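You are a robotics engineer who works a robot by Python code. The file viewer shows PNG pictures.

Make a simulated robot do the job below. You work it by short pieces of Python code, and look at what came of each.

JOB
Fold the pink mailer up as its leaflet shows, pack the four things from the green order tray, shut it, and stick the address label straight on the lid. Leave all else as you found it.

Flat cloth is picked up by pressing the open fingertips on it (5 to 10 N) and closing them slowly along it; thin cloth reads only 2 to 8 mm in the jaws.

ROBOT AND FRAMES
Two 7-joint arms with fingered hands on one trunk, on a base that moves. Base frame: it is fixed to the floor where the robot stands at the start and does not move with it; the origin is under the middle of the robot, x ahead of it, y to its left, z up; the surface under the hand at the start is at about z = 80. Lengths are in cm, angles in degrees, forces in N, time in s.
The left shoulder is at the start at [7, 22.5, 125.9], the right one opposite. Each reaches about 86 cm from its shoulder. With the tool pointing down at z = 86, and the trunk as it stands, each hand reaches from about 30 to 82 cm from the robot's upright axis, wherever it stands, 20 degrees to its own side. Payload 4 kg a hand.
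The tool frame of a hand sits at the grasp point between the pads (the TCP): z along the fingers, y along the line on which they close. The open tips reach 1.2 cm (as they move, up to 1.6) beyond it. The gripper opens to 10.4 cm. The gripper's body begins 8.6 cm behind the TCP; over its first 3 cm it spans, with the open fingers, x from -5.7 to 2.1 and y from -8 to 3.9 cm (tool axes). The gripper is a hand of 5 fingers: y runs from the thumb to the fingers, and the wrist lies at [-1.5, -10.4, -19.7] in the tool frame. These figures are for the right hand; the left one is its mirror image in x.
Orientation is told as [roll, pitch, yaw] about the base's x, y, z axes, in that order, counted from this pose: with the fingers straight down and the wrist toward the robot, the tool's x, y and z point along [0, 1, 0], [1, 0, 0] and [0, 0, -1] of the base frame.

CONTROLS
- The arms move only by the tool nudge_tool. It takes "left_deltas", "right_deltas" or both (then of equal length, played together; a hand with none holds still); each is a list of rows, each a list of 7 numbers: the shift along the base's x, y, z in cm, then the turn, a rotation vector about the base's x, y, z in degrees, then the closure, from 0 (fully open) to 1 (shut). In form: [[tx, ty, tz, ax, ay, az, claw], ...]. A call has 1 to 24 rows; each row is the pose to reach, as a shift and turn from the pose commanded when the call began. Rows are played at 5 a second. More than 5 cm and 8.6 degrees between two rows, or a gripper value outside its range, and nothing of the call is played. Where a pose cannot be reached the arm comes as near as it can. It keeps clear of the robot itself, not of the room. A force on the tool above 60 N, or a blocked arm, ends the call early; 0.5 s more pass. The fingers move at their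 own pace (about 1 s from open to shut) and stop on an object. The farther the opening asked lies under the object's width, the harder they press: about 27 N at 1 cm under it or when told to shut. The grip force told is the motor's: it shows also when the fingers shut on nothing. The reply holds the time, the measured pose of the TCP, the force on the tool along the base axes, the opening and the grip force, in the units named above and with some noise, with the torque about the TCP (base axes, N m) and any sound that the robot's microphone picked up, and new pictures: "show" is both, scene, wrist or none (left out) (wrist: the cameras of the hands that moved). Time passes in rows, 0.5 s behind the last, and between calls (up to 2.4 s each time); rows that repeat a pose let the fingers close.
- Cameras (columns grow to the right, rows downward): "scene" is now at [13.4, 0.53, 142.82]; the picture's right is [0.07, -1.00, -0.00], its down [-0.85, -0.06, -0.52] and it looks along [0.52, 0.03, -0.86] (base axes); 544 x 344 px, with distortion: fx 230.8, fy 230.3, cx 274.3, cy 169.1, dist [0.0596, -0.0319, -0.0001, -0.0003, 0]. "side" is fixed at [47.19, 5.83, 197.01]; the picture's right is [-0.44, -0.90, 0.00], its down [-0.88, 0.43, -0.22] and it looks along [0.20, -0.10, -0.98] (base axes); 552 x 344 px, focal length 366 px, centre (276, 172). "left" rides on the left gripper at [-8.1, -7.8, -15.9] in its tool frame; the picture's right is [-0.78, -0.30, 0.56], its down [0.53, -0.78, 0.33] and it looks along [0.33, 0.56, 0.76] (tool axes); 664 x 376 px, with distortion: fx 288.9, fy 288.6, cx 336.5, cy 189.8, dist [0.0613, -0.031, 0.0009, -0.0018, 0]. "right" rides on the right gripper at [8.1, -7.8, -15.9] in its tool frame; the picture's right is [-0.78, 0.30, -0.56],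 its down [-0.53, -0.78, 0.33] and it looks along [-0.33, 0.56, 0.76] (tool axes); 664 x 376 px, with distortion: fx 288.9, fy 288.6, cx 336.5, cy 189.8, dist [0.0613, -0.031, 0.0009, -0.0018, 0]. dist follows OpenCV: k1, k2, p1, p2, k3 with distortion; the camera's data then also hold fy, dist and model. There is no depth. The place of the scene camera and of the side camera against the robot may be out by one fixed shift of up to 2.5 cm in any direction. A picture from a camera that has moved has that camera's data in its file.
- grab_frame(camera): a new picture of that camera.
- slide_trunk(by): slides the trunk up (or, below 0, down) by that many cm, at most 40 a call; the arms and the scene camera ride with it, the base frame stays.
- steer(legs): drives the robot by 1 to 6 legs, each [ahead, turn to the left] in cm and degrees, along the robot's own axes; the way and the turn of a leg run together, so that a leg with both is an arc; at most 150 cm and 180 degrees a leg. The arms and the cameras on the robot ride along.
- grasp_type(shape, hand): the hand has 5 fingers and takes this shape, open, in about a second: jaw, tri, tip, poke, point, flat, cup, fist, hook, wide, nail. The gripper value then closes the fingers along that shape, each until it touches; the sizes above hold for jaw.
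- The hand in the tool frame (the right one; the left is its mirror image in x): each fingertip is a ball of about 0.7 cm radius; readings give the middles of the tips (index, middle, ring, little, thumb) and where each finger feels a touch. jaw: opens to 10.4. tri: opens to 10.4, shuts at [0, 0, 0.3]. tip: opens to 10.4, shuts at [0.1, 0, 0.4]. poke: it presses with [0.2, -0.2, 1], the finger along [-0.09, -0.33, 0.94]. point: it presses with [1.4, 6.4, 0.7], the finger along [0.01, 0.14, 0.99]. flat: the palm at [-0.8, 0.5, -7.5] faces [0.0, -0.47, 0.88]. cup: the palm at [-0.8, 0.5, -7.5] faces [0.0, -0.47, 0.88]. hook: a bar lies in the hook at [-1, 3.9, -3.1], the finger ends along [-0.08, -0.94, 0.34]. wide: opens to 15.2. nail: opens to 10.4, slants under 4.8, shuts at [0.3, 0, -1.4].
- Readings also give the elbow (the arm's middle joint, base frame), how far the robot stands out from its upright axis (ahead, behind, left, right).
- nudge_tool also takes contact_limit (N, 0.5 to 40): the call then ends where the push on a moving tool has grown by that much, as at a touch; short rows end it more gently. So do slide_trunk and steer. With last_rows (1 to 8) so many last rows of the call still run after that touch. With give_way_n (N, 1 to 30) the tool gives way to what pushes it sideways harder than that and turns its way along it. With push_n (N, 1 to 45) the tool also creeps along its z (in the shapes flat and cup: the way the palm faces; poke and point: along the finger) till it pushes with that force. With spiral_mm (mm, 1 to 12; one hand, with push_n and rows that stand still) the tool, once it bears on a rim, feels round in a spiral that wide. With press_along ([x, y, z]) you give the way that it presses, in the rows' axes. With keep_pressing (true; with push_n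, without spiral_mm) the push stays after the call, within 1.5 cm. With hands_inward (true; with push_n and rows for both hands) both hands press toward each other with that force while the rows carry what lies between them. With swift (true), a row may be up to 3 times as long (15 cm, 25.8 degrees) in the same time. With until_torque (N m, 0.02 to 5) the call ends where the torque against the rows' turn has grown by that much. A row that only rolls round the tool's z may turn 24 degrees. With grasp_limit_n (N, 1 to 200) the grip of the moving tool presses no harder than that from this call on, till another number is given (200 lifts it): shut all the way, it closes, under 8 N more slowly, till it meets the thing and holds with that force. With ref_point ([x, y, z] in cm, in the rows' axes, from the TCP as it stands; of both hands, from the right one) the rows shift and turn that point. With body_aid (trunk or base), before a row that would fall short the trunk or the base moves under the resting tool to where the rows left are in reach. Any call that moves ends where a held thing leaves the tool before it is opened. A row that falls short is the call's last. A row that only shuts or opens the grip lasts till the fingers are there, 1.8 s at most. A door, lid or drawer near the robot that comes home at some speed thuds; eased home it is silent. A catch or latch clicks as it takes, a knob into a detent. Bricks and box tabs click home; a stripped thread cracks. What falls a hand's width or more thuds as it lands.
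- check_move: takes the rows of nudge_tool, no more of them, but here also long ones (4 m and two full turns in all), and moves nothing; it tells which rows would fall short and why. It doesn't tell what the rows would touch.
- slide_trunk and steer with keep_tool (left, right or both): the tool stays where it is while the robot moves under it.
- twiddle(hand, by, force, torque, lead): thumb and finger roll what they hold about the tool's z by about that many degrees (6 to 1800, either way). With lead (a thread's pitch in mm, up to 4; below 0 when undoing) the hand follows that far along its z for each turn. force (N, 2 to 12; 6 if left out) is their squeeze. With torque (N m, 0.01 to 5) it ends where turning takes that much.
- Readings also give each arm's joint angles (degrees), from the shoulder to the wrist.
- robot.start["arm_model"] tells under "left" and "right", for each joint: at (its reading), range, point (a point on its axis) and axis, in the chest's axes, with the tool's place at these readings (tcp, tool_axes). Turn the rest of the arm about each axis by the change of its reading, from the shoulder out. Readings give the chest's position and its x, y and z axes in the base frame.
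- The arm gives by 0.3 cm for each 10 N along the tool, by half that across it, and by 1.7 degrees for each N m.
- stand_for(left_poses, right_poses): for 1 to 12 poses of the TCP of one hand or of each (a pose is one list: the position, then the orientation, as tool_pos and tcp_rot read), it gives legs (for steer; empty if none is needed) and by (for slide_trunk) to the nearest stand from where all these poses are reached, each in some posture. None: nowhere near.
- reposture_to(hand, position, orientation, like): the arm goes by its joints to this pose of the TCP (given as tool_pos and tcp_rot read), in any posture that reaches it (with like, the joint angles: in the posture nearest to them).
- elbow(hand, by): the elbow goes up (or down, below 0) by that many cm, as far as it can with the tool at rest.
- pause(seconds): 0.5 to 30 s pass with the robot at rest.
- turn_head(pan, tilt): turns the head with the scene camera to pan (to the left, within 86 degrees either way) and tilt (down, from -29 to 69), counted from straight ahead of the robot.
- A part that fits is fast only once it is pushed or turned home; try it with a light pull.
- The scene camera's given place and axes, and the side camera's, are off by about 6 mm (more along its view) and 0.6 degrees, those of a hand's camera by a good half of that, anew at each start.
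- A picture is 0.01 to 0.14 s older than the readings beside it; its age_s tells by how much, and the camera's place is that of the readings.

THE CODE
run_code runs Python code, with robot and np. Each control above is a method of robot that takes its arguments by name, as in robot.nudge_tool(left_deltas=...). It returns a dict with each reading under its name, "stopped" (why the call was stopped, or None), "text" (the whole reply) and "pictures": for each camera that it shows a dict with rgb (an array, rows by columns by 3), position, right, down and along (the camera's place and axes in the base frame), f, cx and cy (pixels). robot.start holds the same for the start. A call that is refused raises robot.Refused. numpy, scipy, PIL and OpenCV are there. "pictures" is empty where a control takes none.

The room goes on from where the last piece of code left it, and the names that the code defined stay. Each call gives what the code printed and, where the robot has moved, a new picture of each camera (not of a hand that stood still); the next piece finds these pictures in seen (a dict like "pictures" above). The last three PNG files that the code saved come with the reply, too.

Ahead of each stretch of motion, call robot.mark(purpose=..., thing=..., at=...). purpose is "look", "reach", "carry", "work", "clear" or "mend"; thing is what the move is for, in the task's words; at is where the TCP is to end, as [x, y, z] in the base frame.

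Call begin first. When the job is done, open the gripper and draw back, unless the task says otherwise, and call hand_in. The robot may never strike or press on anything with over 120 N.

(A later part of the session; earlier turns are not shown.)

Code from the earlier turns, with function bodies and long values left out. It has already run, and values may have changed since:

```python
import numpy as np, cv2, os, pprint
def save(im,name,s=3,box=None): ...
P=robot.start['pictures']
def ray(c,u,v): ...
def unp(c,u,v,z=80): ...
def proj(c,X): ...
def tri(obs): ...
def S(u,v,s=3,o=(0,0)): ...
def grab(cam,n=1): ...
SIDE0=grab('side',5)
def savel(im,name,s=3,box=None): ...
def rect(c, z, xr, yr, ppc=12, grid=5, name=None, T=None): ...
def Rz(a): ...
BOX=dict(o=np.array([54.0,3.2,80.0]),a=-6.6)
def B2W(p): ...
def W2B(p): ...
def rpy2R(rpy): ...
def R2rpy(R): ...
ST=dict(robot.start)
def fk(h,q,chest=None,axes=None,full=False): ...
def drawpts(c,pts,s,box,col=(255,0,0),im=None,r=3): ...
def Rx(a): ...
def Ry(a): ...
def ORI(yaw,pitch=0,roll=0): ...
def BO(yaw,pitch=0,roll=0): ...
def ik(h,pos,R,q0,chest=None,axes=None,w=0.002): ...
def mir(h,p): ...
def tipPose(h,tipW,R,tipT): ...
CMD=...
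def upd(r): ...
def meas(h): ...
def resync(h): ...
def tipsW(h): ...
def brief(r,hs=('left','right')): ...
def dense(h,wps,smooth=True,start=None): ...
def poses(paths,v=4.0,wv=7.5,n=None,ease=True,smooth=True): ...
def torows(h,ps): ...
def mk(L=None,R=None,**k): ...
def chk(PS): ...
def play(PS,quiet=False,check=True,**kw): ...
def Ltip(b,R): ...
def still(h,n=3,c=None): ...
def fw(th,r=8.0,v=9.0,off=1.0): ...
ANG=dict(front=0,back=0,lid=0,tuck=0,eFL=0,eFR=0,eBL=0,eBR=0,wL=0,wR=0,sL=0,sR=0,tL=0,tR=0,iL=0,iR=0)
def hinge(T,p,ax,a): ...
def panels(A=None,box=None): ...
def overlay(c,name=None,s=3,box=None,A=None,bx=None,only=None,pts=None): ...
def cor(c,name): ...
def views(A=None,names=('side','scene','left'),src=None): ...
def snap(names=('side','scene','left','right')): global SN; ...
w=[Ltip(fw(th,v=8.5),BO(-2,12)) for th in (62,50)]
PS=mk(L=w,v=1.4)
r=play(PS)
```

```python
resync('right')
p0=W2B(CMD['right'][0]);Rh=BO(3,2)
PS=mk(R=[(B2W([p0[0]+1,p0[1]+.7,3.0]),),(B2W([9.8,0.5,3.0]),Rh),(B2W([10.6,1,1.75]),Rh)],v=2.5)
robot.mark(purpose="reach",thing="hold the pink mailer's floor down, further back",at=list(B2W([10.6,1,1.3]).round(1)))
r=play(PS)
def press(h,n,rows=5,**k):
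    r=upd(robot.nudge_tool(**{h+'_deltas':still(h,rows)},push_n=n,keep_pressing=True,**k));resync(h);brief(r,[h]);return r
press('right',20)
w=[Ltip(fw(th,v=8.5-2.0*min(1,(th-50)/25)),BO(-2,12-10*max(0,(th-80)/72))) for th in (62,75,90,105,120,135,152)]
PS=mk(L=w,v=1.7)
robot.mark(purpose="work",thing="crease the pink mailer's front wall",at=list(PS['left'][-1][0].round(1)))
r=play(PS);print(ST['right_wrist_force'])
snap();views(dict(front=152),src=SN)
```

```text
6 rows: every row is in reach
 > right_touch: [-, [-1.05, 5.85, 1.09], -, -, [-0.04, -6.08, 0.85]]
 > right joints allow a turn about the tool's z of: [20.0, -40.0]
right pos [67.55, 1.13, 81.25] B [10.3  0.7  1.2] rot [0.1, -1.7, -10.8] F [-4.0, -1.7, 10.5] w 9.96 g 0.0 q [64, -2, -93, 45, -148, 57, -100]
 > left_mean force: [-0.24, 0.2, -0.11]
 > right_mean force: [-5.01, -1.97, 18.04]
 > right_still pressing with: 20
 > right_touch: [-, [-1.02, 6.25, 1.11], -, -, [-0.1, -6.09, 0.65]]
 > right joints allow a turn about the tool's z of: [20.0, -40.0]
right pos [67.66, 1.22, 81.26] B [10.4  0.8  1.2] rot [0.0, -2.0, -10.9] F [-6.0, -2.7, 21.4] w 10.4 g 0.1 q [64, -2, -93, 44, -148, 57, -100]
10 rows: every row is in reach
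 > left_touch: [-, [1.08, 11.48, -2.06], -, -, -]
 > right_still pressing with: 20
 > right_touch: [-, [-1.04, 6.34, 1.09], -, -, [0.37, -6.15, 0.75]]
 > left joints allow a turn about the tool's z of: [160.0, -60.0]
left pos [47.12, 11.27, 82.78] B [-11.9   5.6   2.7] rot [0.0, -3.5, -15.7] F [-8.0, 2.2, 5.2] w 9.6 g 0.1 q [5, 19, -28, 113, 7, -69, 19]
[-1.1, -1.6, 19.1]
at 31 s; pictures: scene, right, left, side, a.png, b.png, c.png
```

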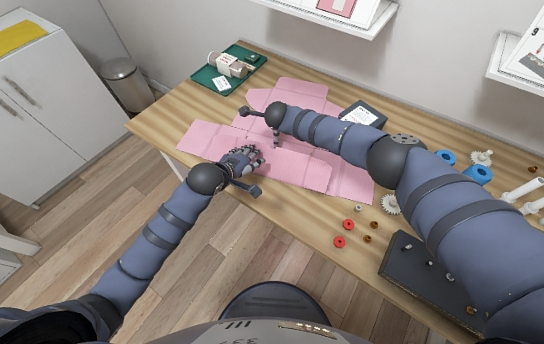

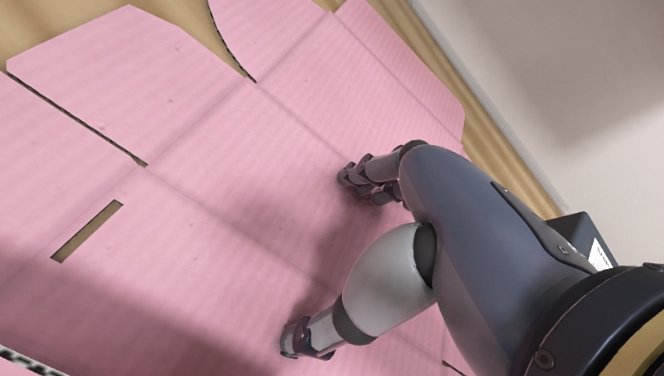

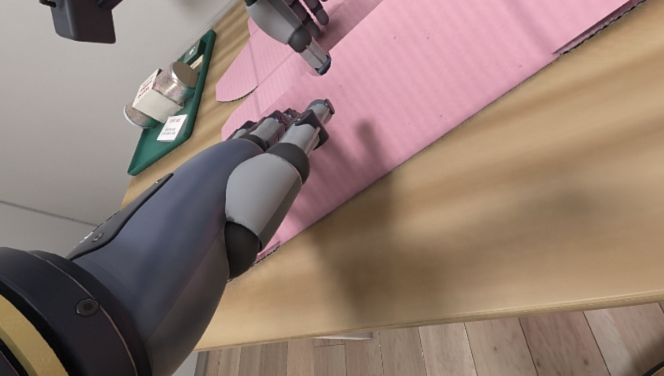

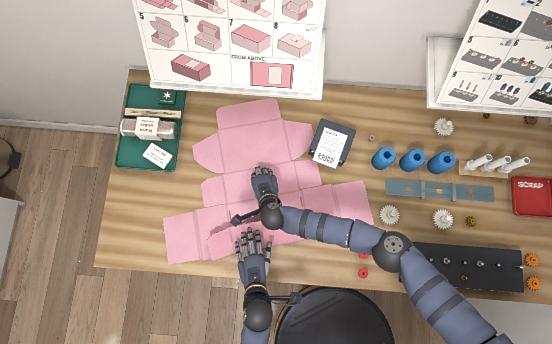

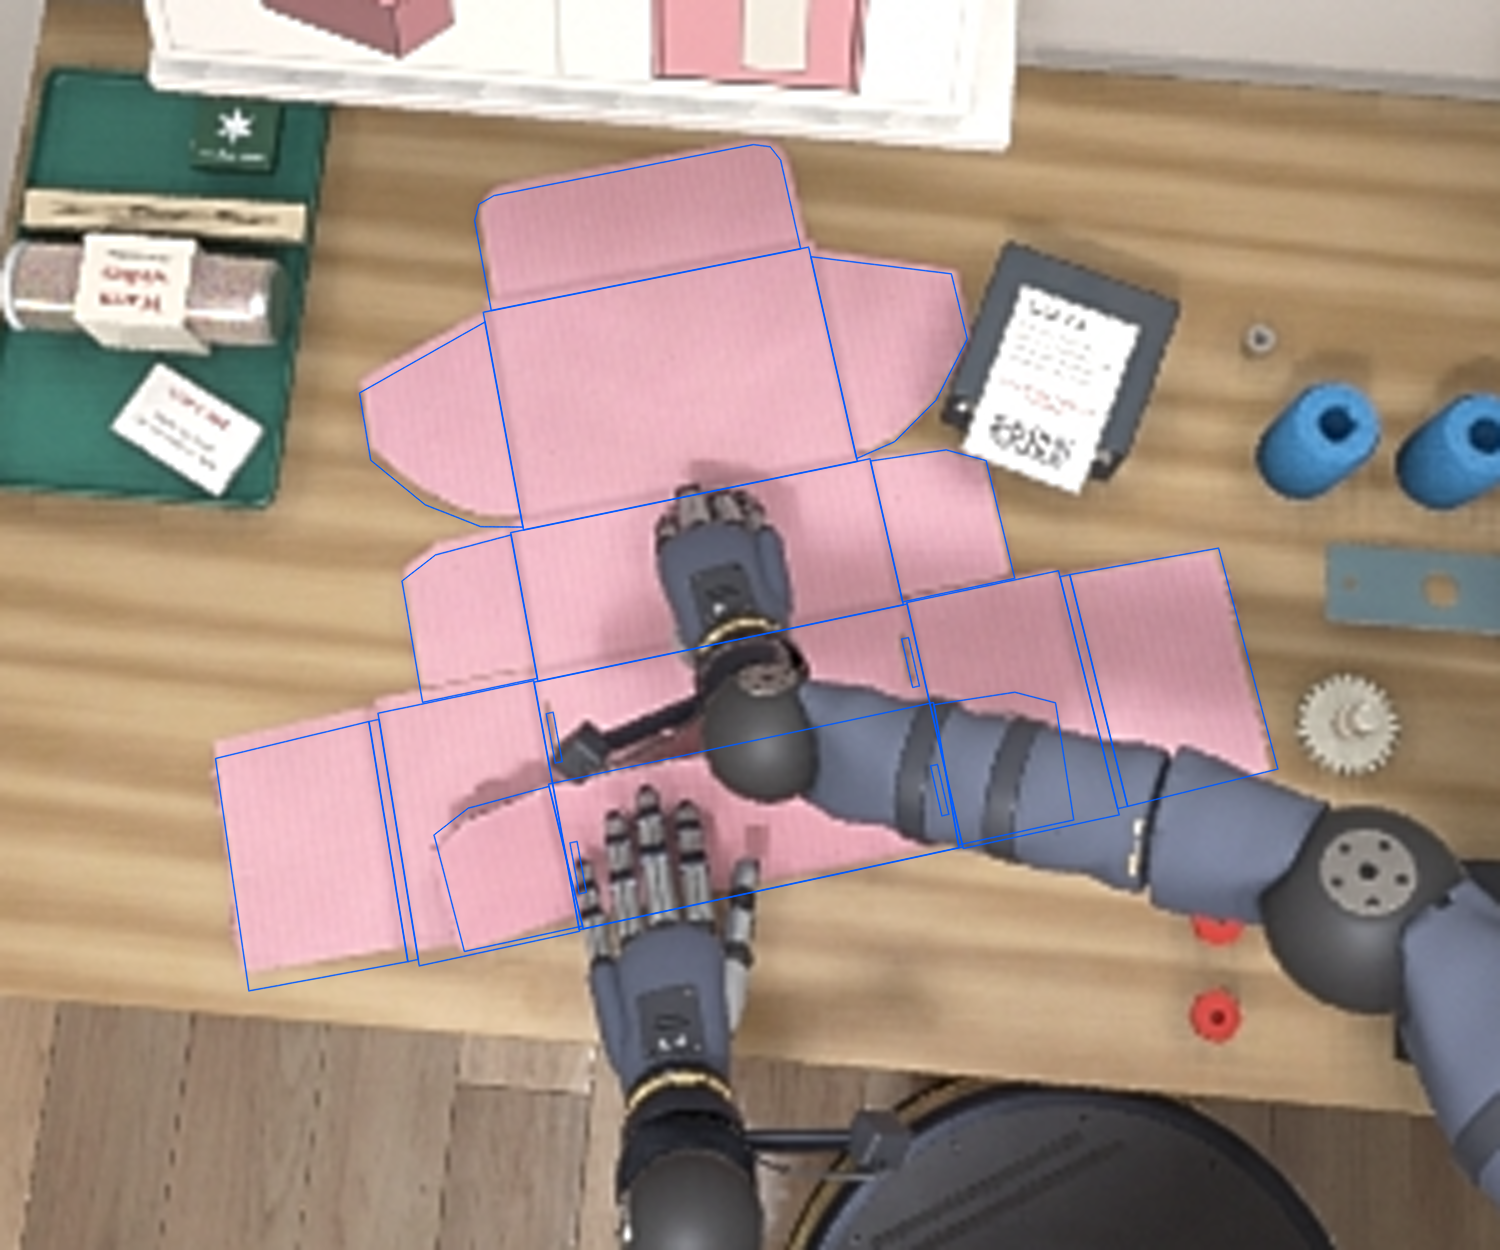

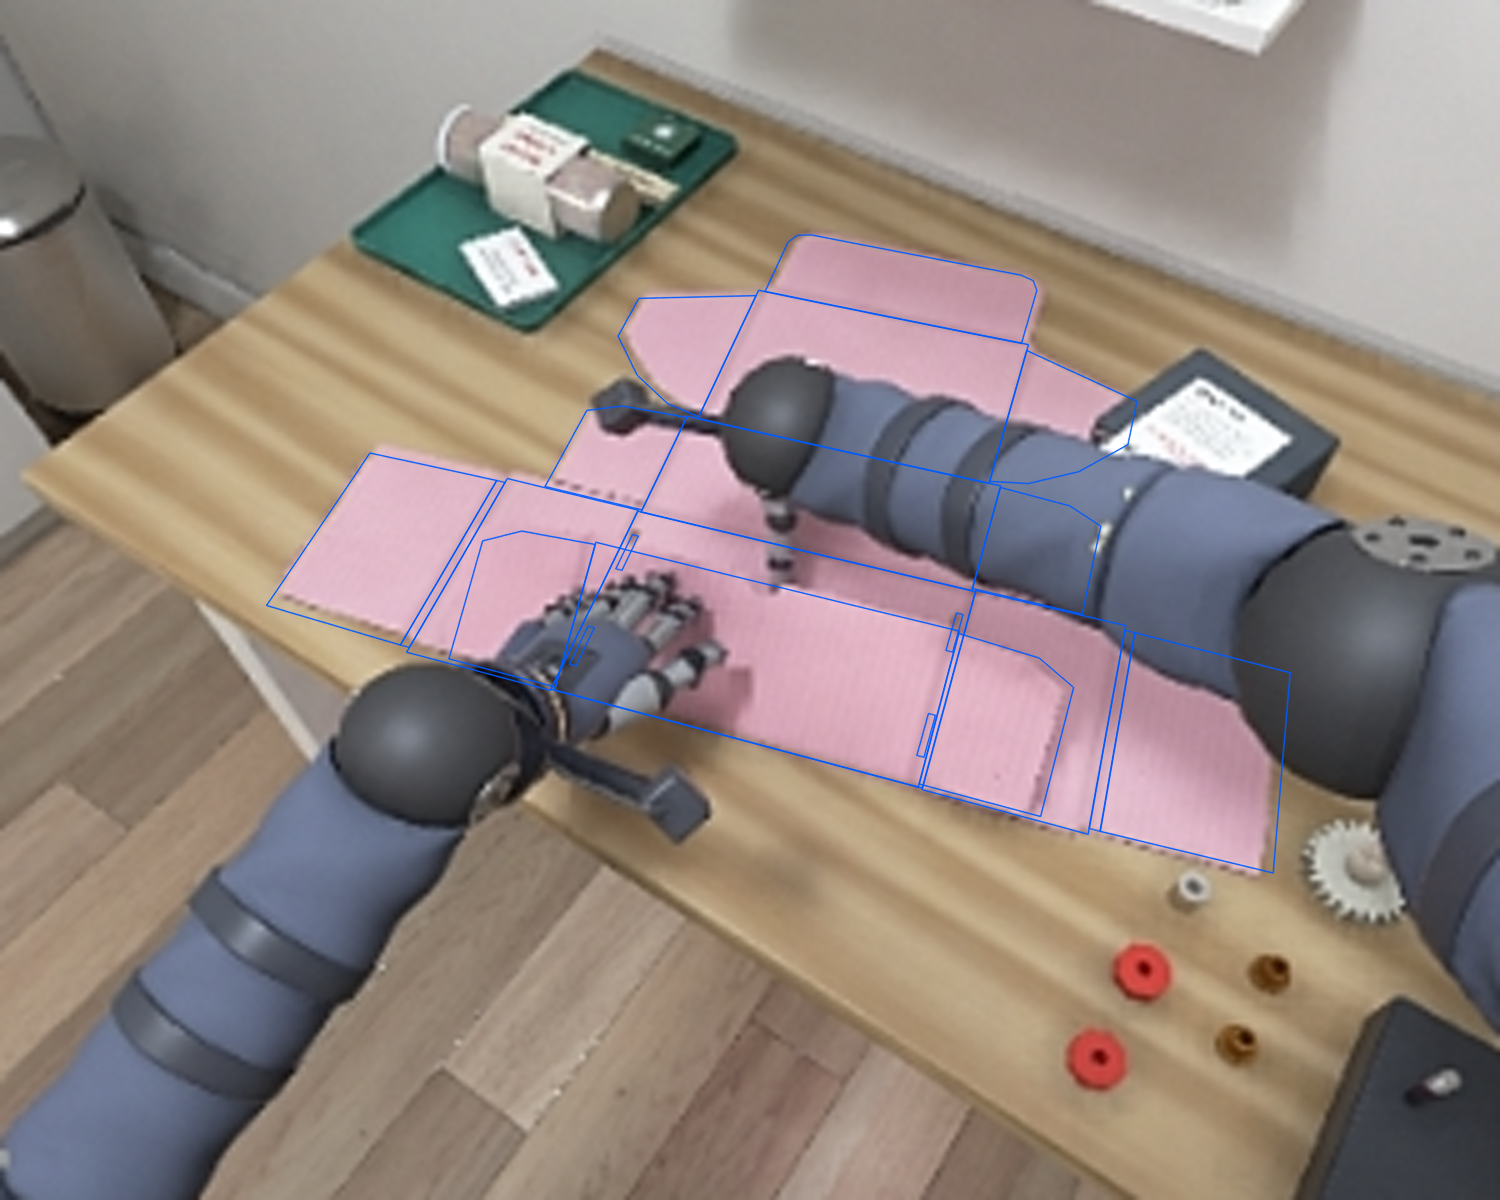

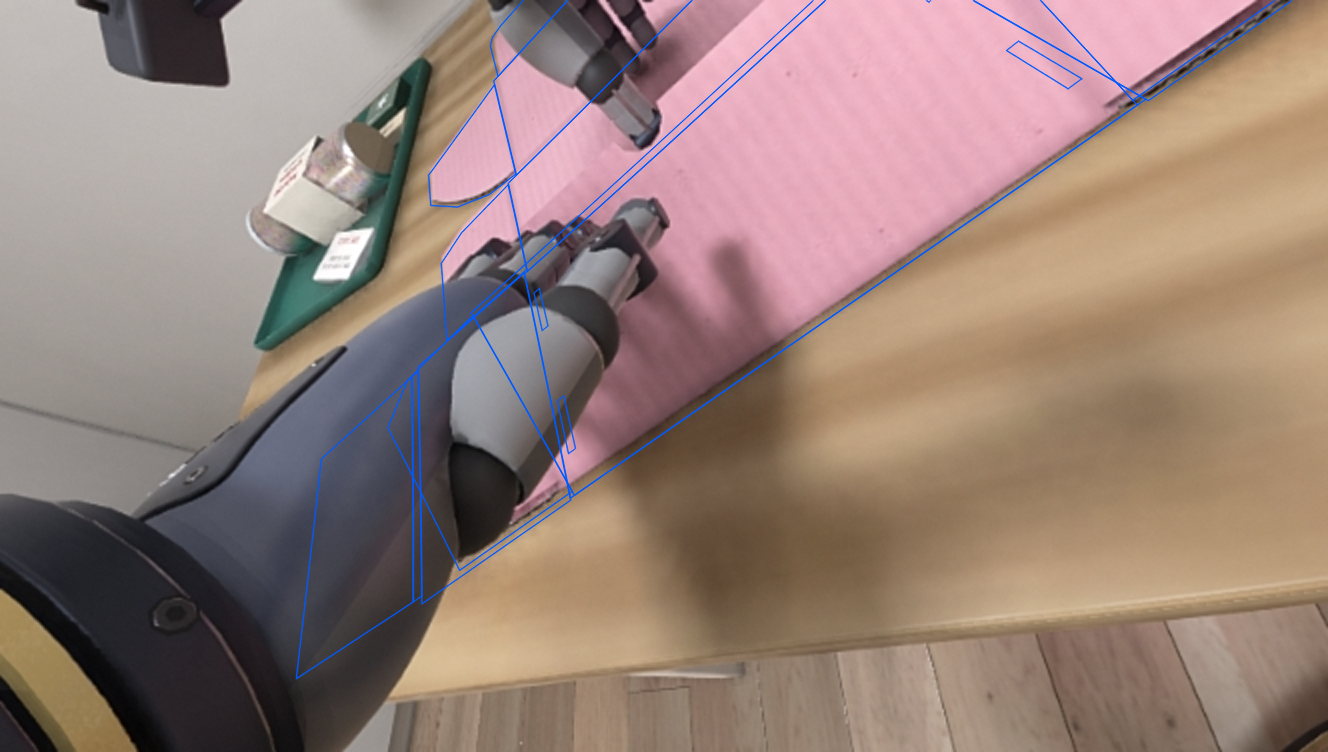

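```python
print(W2B(tipsW('left')))
BOX.update(o=B2W([0.5,0.05,0]),a=-14.6)
w=[Ltip(fw(th,v=6.5),BO(-2,12-10*max(0,(th-80)/72))) for th in (135,120,105,90,75,64)]
PS=mk(L=w,v=2.2)
robot.mark(purpose="clear",thing="front wall of the pink mailer",at=list(PS['left'][-1][0].round(1)))
r=play(PS);print(ST['right_wrist_force'])
snap();views(dict(front=80),src=SN)
```

```text
[[-2.69  4.07  5.68]
 [-1.16  6.37  5.66]
 [-2.16  8.64  5.72]
 [-4.67 10.86  6.54]
 [-6.7   1.36  7.84]]
7 rows: every row is in reach
 > right_still pressing with: 20
 > right_touch: [-, [-1.01, 6.19, 1.14], -, -, [0.36, -6.59, 0.69]]
 > left joints allow a turn about the tool's z of: [290.0, -40.0]
left pos [37.7, 14.23, 82.69] B [-22.4   5.9   2.6] rot [0.0, -12.1, -16.7] F [-1.2, 0.1, -0.4] w 9.6 g 0.1 q [-19, 28, -24, 128, -2, -52, 24]
[-0.2, -1.7, 21.0]
at 33 s; pictures: scene, left, side, a.png, b.png, c.png
```

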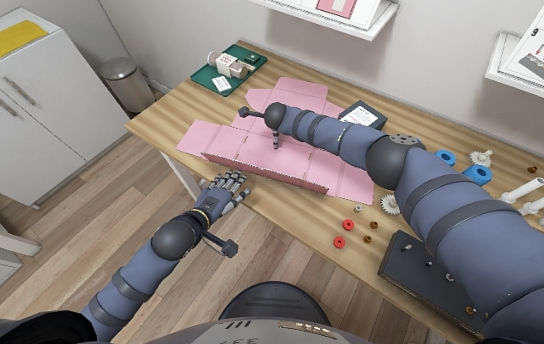

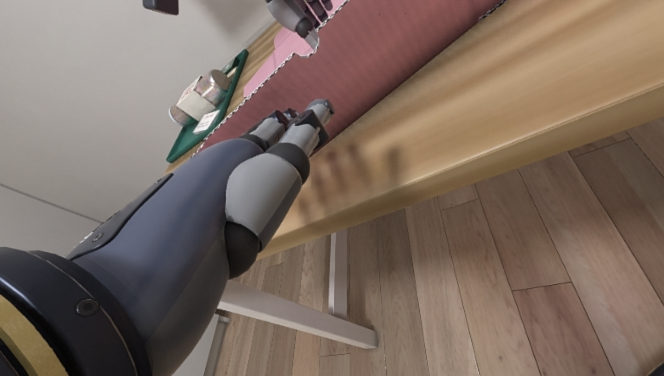

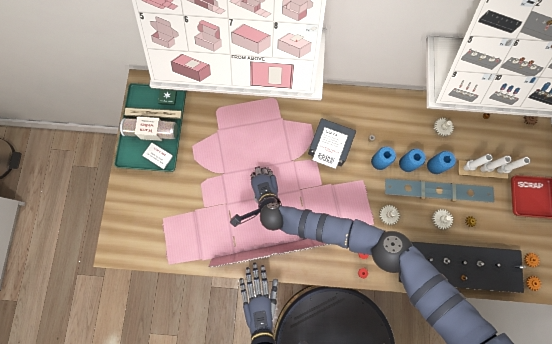

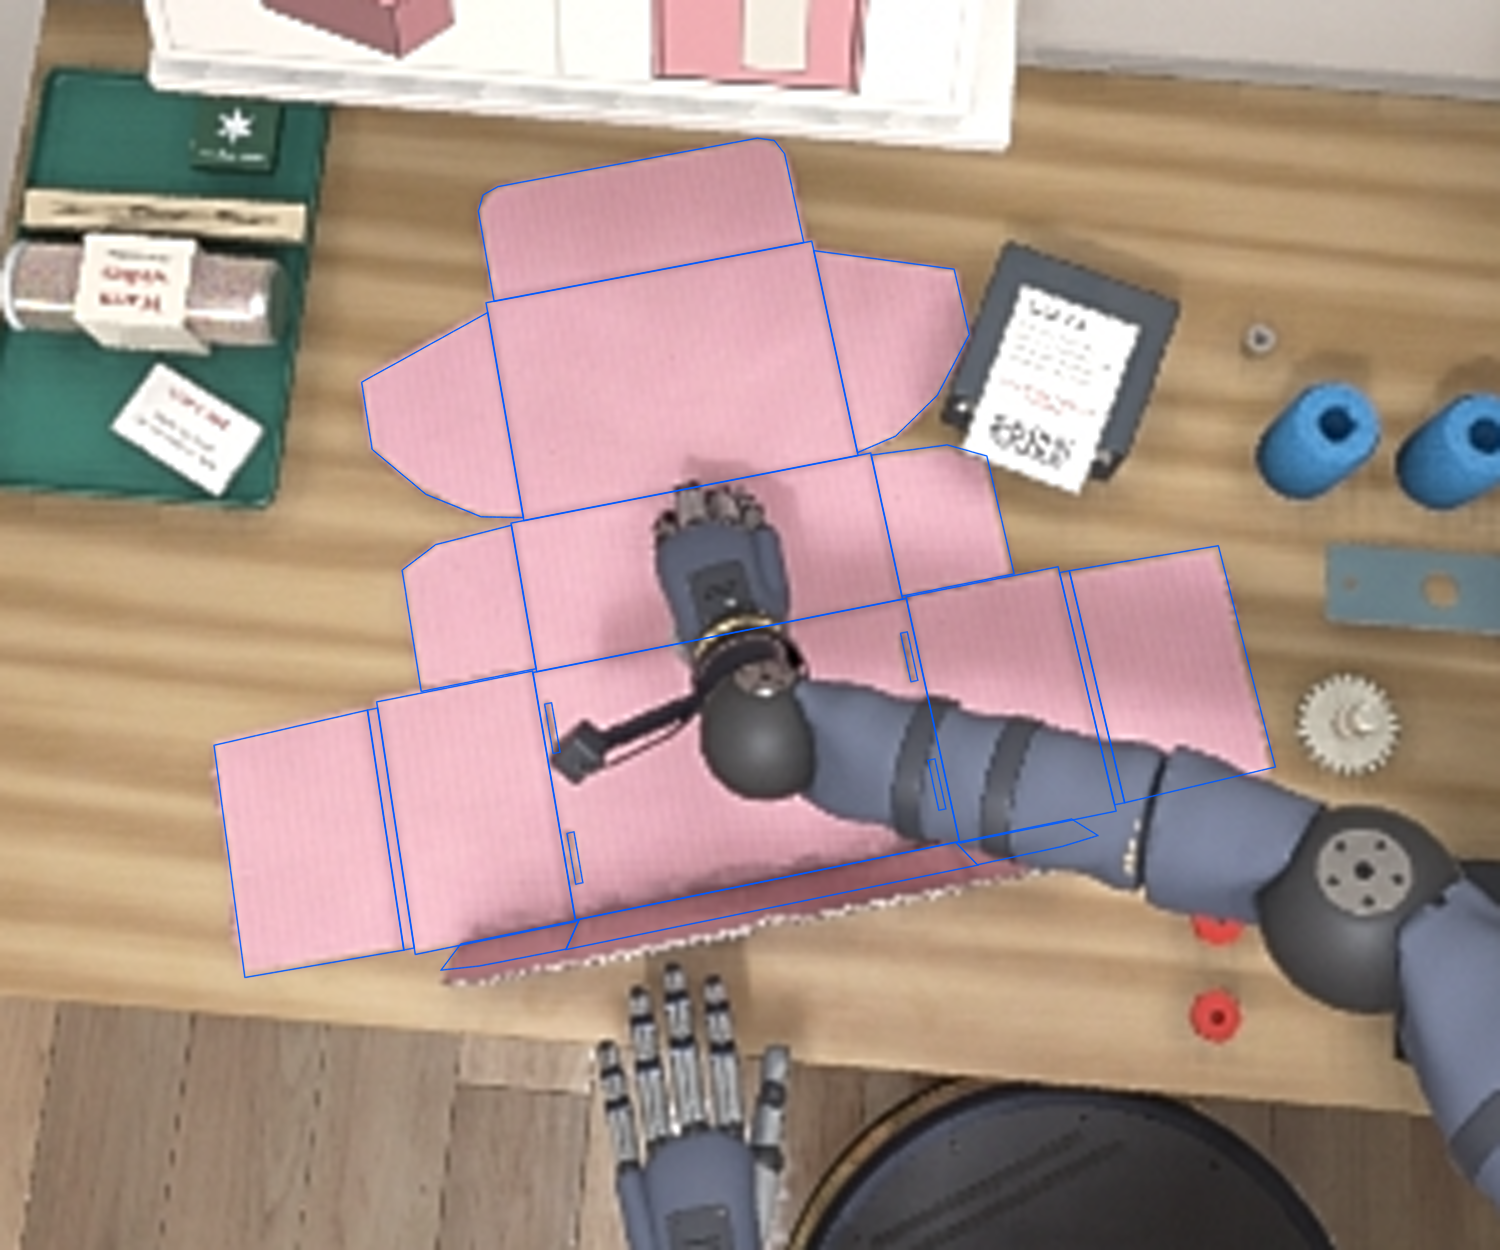

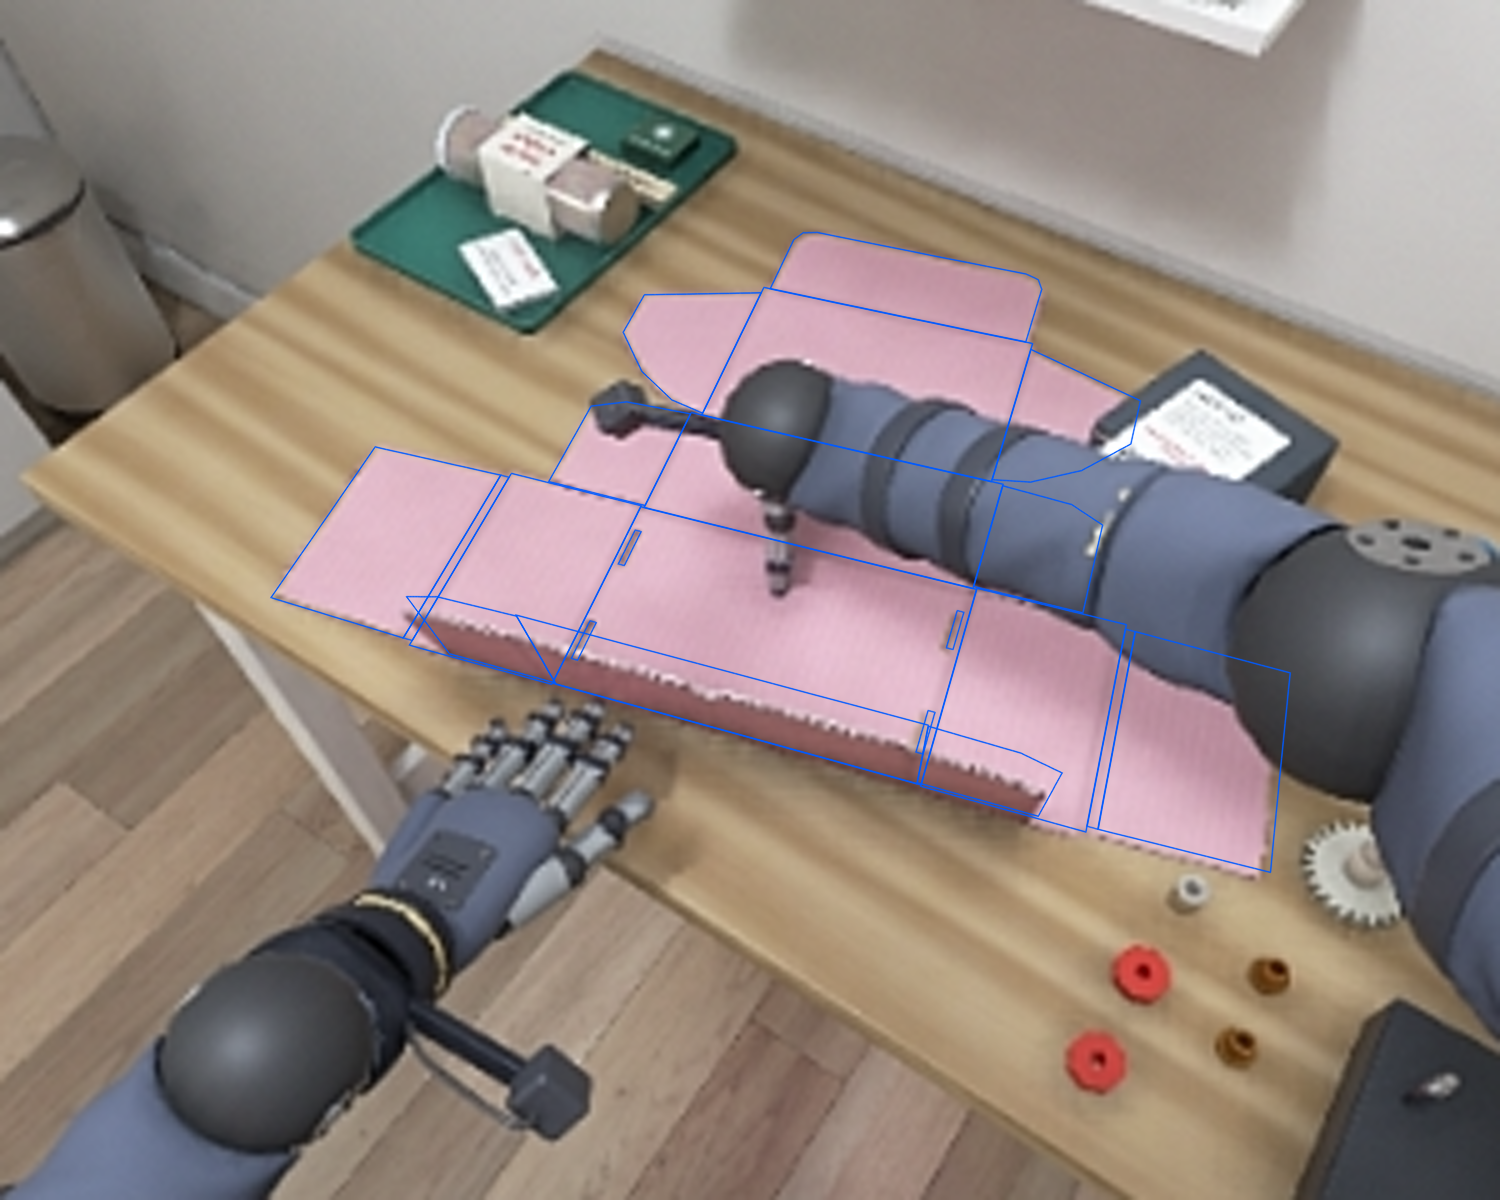

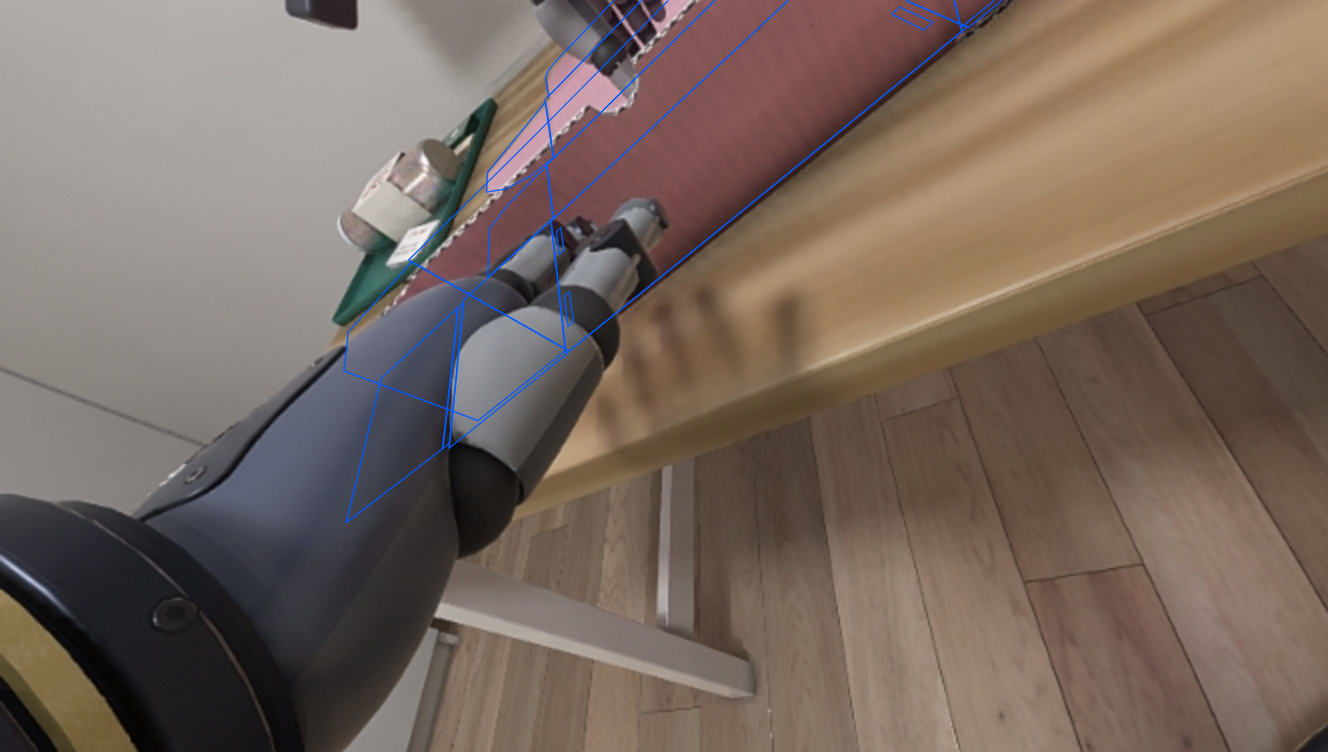

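```python
ANG['front']=72
SD=cor(SIDE0,'side')
e1=unp(SD,*S(283,800),80);e2=unp(SD,*S(1560,904),80);print(e1,e2)
TA=np.degrees(np.arctan2(*(e1-e2)[[1,0]]))-90;print(TA)
TO=e1.copy();TO[2]=80
def T2W(p): return np.asarray(p,float)@Rz(TA).T+TO   # table frame: d (depth), v (=-t), z
def W2T(p): return (np.asarray(p,float)-TO)@Rz(TA)
rect(cor(grab('side',3),'side'),0,(-30,70),(-110,30),11,name='a.png',T=T2W);
sc=cor(P['scene'],'scene')
print('cabinet corners',W2T(unp(sc,*S(393,345),0)),W2T(unp(sc,*S(97,596),5)))
print('box',W2T(BOX['o']),'robot',W2T([0,0,0]))
```

```text
[68.81 57.47 80.  ] [  2.65 -55.22  80.  ]
-30.418737293606362
cabinet corners [ 30.03  99.04 -80.  ] [-53.35  84.25 -75.  ]
box [ 18.19 -52.63   0.05] robot [-30.24 -84.4  -80.  ]
at 36 s; pictures: a.png
```

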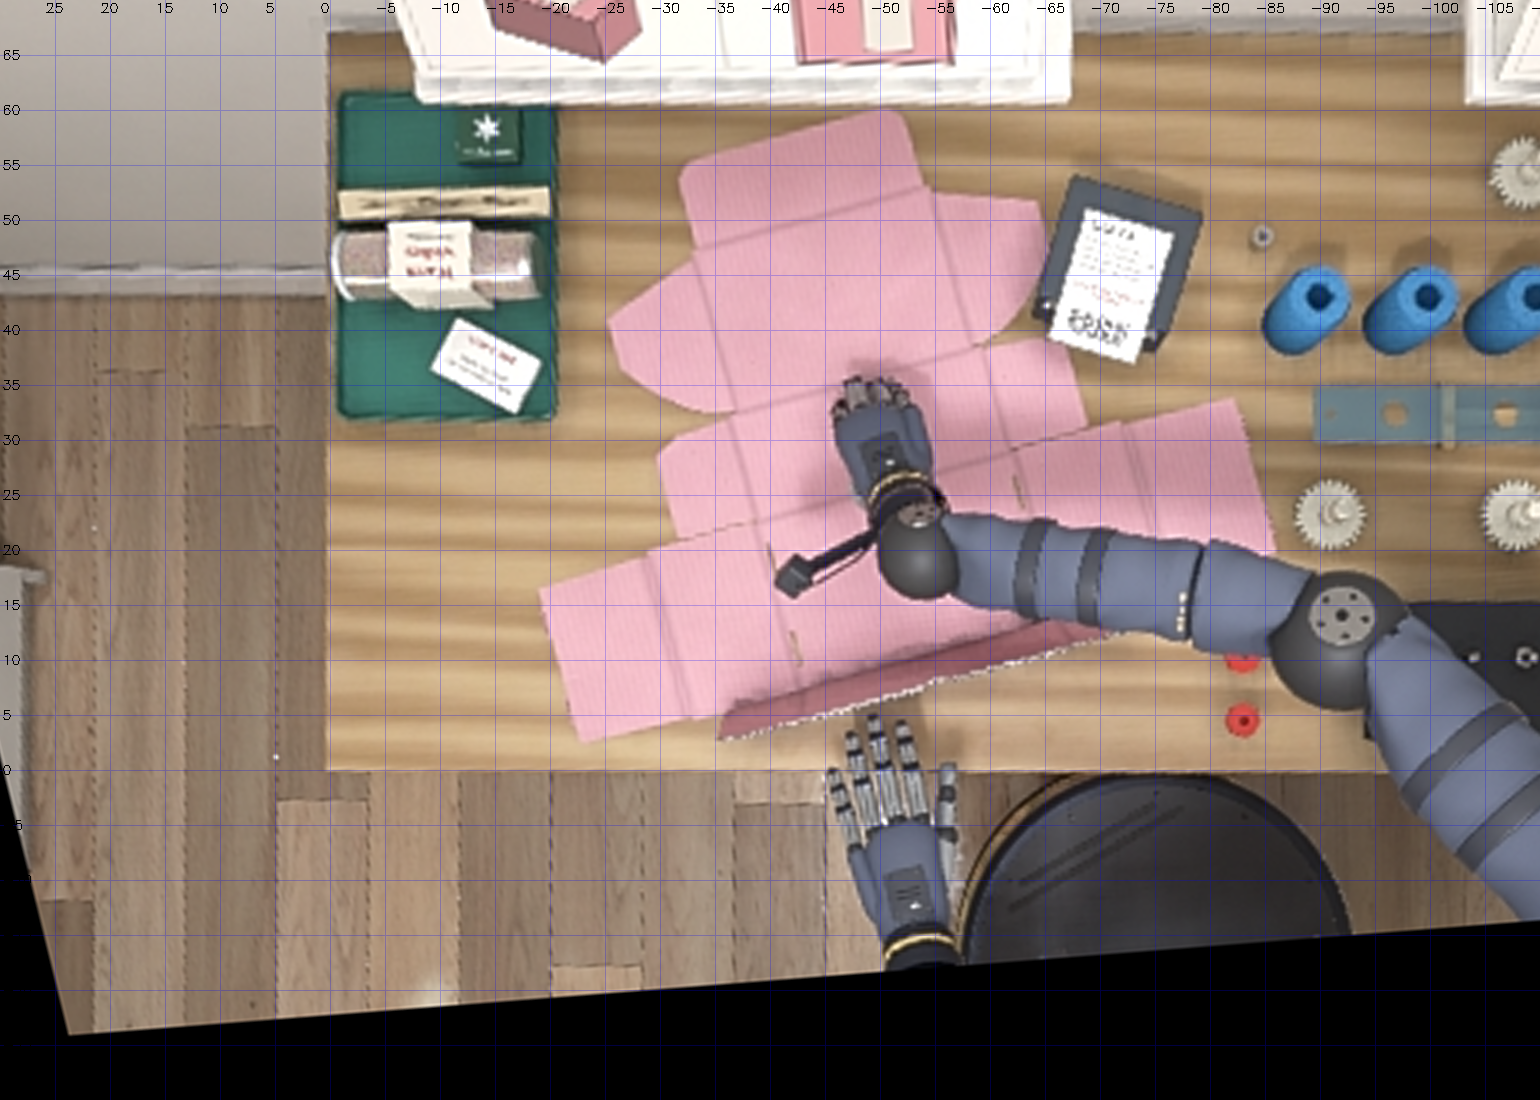

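```python
def polydist(p,poly):
    return -cv2.pointPolygonTest(np.array(poly,np.float32).reshape(-1,1,2),(float(p[0]),float(p[1])),True)
OBS={'disp':[(41.5,-64),(53,-67.5),(49.5,-78.5),(38,-75)],'tray':[(32,-1),(61.5,-1),(61.5,-20.7),(32,-20.7)],
     'spacer':[(15.4,-82),(17.4,-82),(17.4,-84),(15.4,-84)],'caps':[(2.8,-81.3),(12,-81.3),(12,-84.7),(2.8,-84.7)]}
def clear2d(bx):
    pts=[]
    for n,Pn in panels(None,bx).items():
        for a,b in zip(Pn,np.roll(Pn,-1,0)): pts+=list(W2T(np.linspace(a,b,15)))
    return {k:round(min(polydist(p,o) for p in pts),1) for k,o in OBS.items()}
b0=W2T(BOX['o']);a0=BOX['a']
way=[(b0[0],b0[1],a0),(17.2,-49.8,-16.5),(15.0,-46.3,-22),(11.5,-44.2,-27.5),(5.1,-43.5,TA)]
BXS=[dict(o=T2W([d,v,0.05]),a=a) for d,v,a in way]
for bx in BXS: print(bx,clear2d(bx))
for u,v in((43,240),(25,258),(0,285)): print(W2T(unp(sc,u,v,0)),W2T(unp(sc,u,v,40)))
```

```text
{'o': array([57.85,  2.88, 80.05]), 'a': -14.6} {'disp': 0.4, 'tray': 4.6, 'spacer': 1.3, 'caps': 6.3}
{'o': array([58.43,  5.82, 80.05]), 'a': -16.5} {'disp': 1.8, 'tray': 2.5, 'spacer': 0.2, 'caps': 5.2}
{'o': array([58.3 ,  9.95, 80.05]), 'a': -22} {'disp': 1.5, 'tray': 1.4, 'spacer': 2.5, 'caps': 1.5}
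{'o': array([56.35, 13.53, 80.05]), 'a': -27.5} {'disp': 1.2, 'tray': 1.9, 'spacer': 5.1, 'caps': 3.9}
{'o': array([51.19, 17.37, 80.05]), 'a': np.float64(-30.418737293606362)} {'disp': 6.9, 'tray': 2.6, 'spacer': 6.4, 'caps': 4.9}
[-65.28  57.64 -80.  ] [-52.18  19.9  -40.  ]
[-76.93  56.34 -80.  ] [-60.57  18.96 -40.  ]
[-93.16  54.12 -80.  ] [-72.25  17.36 -40.  ]
at 36 s; pictures: none, as the robot has not moved
```

```python
outl=[]
for n,Pn in panels(None,dict(o=np.zeros(3),a=0)).items():
    if n in('iR','sR','wR','wL','eBR','eBL','tuck','iL'):
        for a,b in zip(Pn,np.roll(Pn,-1,0)): outl+=list(np.linspace(a,b,8))
outl=np.array(outl)
def segd(Pts,poly):
    poly=np.array(poly,float);d=np.full(len(Pts),1e9);cr=[]
    for a,b in zip(poly,np.roll(poly,-1,0)):
        t=np.clip((Pts-a)@(b-a)/((b-a)@(b-a)),0,1);d=np.minimum(d,np.linalg.norm(Pts-a-t[:,None]*(b-a),axis=1))
        cr.append((b-a)[0]*(Pts-a)[:,1]-(b-a)[1]*(Pts-a)[:,0])
    cr=np.array(cr);ins=(cr>0).all(0)|(cr<0).all(0);return np.where(ins,-d,d).min()
def cl(d,v,a):
    Pts=(outl@Rz(a-TA).T)[:,:2]+[d,v];return {k:segd(Pts,o) for k,o in OBS.items()}
for d in (18.2,17.5,16.5,15,13,11,8):
    best=max(((min(cl(d,v,a).values()),v,a) for v in np.arange(-52,-42,.5) for a in np.arange(-31,-13,.5)))
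    print(d,best)
for v in(-51.5,-50.5,-49.5,-48.5,-47.5,-46.5):
    print(v,max(((min(cl(d,v,a).values()),d,a) for d in (17,17.5,18,18.5) for a in np.arange(-25,-13,.5))))
```

```text
18.2 (np.float64(2.023229566717108), np.float64(-50.5), np.float64(-14.5))
17.5 (np.float64(1.8772798185230803), np.float64(-50.5), np.float64(-13.5))
16.5 (np.float64(1.5847348918265958), np.float64(-46.5), np.float64(-22.0))
15 (np.float64(1.4367709495765268), np.float64(-42.5), np.float64(-30.0))
13 (np.float64(1.4565256025069342), np.float64(-45.0), np.float64(-25.0))
11 (np.float64(1.7975714940716792), np.float64(-42.5), np.float64(-31.0))
8 (np.float64(3.8699543688300793), np.float64(-44.5), np.float64(-31.0))
-51.5 (np.float64(1.8493089095991975), 18, np.float64(-13.5))
-50.5 (np.float64(2.093612133143228), 18, np.float64(-14.0))
-49.5 (np.float64(1.8371866307103135), 18.5, np.float64(-16.0))
-48.5 (np.float64(1.412163274832455), 18.5, np.float64(-17.0))
-47.5 (np.float64(1.0435717282191845), 18.5, np.float64(-18.5))
-46.5 (np.float64(1.8124135604557416), 18.5, np.float64(-22.5))
at 36 s; pictures: none, as the robot has not moved
```

```python
resync('left')
PS=mk(L=[(CMD['left'][0]+[-1.5,4,3],ORI(-22,14)),([38,30,93],ORI(-40,18)),([42,38,97],ORI(-50,18))],v=4)
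robot.mark(purpose="clear",thing="left hand, away from the pink mailer",at=[42,38,97])
r=play(PS)
resync('right');pR,RR_=meas('right');loc=W2B(pR);aB=BOX['a']
def Rhold(d,v,a): return (T2W([d,v,0.05])+Rz(a)@loc,Rz(a-aB)@RR_)
way=[(18.4,-50.3,-15.3),(18.2,-47.8,-19.5),(17,-46,-23)]
PS=mk(R=[Rhold(*x) for x in way],v=1.2,wv=2.5)
robot.mark(purpose="carry",thing="pink mailer, to the free part of the table",at=list(Rhold(5.1,-43.5,TA)[0].round(1)))
r=play(PS,push_n=12,keep_pressing=True)
BOX.update(o=T2W([17,-46,0.05]),a=-23)
snap();views(src=SN,names=('side','right'))
```

```text
9 rows: every row is in reach
 > right_still pressing with: 20
 > right_touch: [-, [-1.15, 6.21, 1.13], -, -, [0.39, -6.53, 0.85]]
 > left joints allow a turn about the tool's z of: [150.0, -30.0]
left pos [42.07, 37.64, 97.16] B [-24.   29.7  17.1] rot [0.1, -17.9, -49.8] F [0.8, 0.5, 0.8] w 9.6 g 0.0 q [-39, 72, 27, 108, 120, -45, -63]
7 rows: right hand would fall short: row 4, 5, 6, 7 (row 4: the arm is stretched; short by 0.5 cm and 1.0 degrees; the last pose is in reach with the trunk moved by -5.0 cm; with body_aid the robot looks for a place from which the rows are in reach)
NOT PLAYED
at 39 s; pictures: scene, left, side, a.png, b.png
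```

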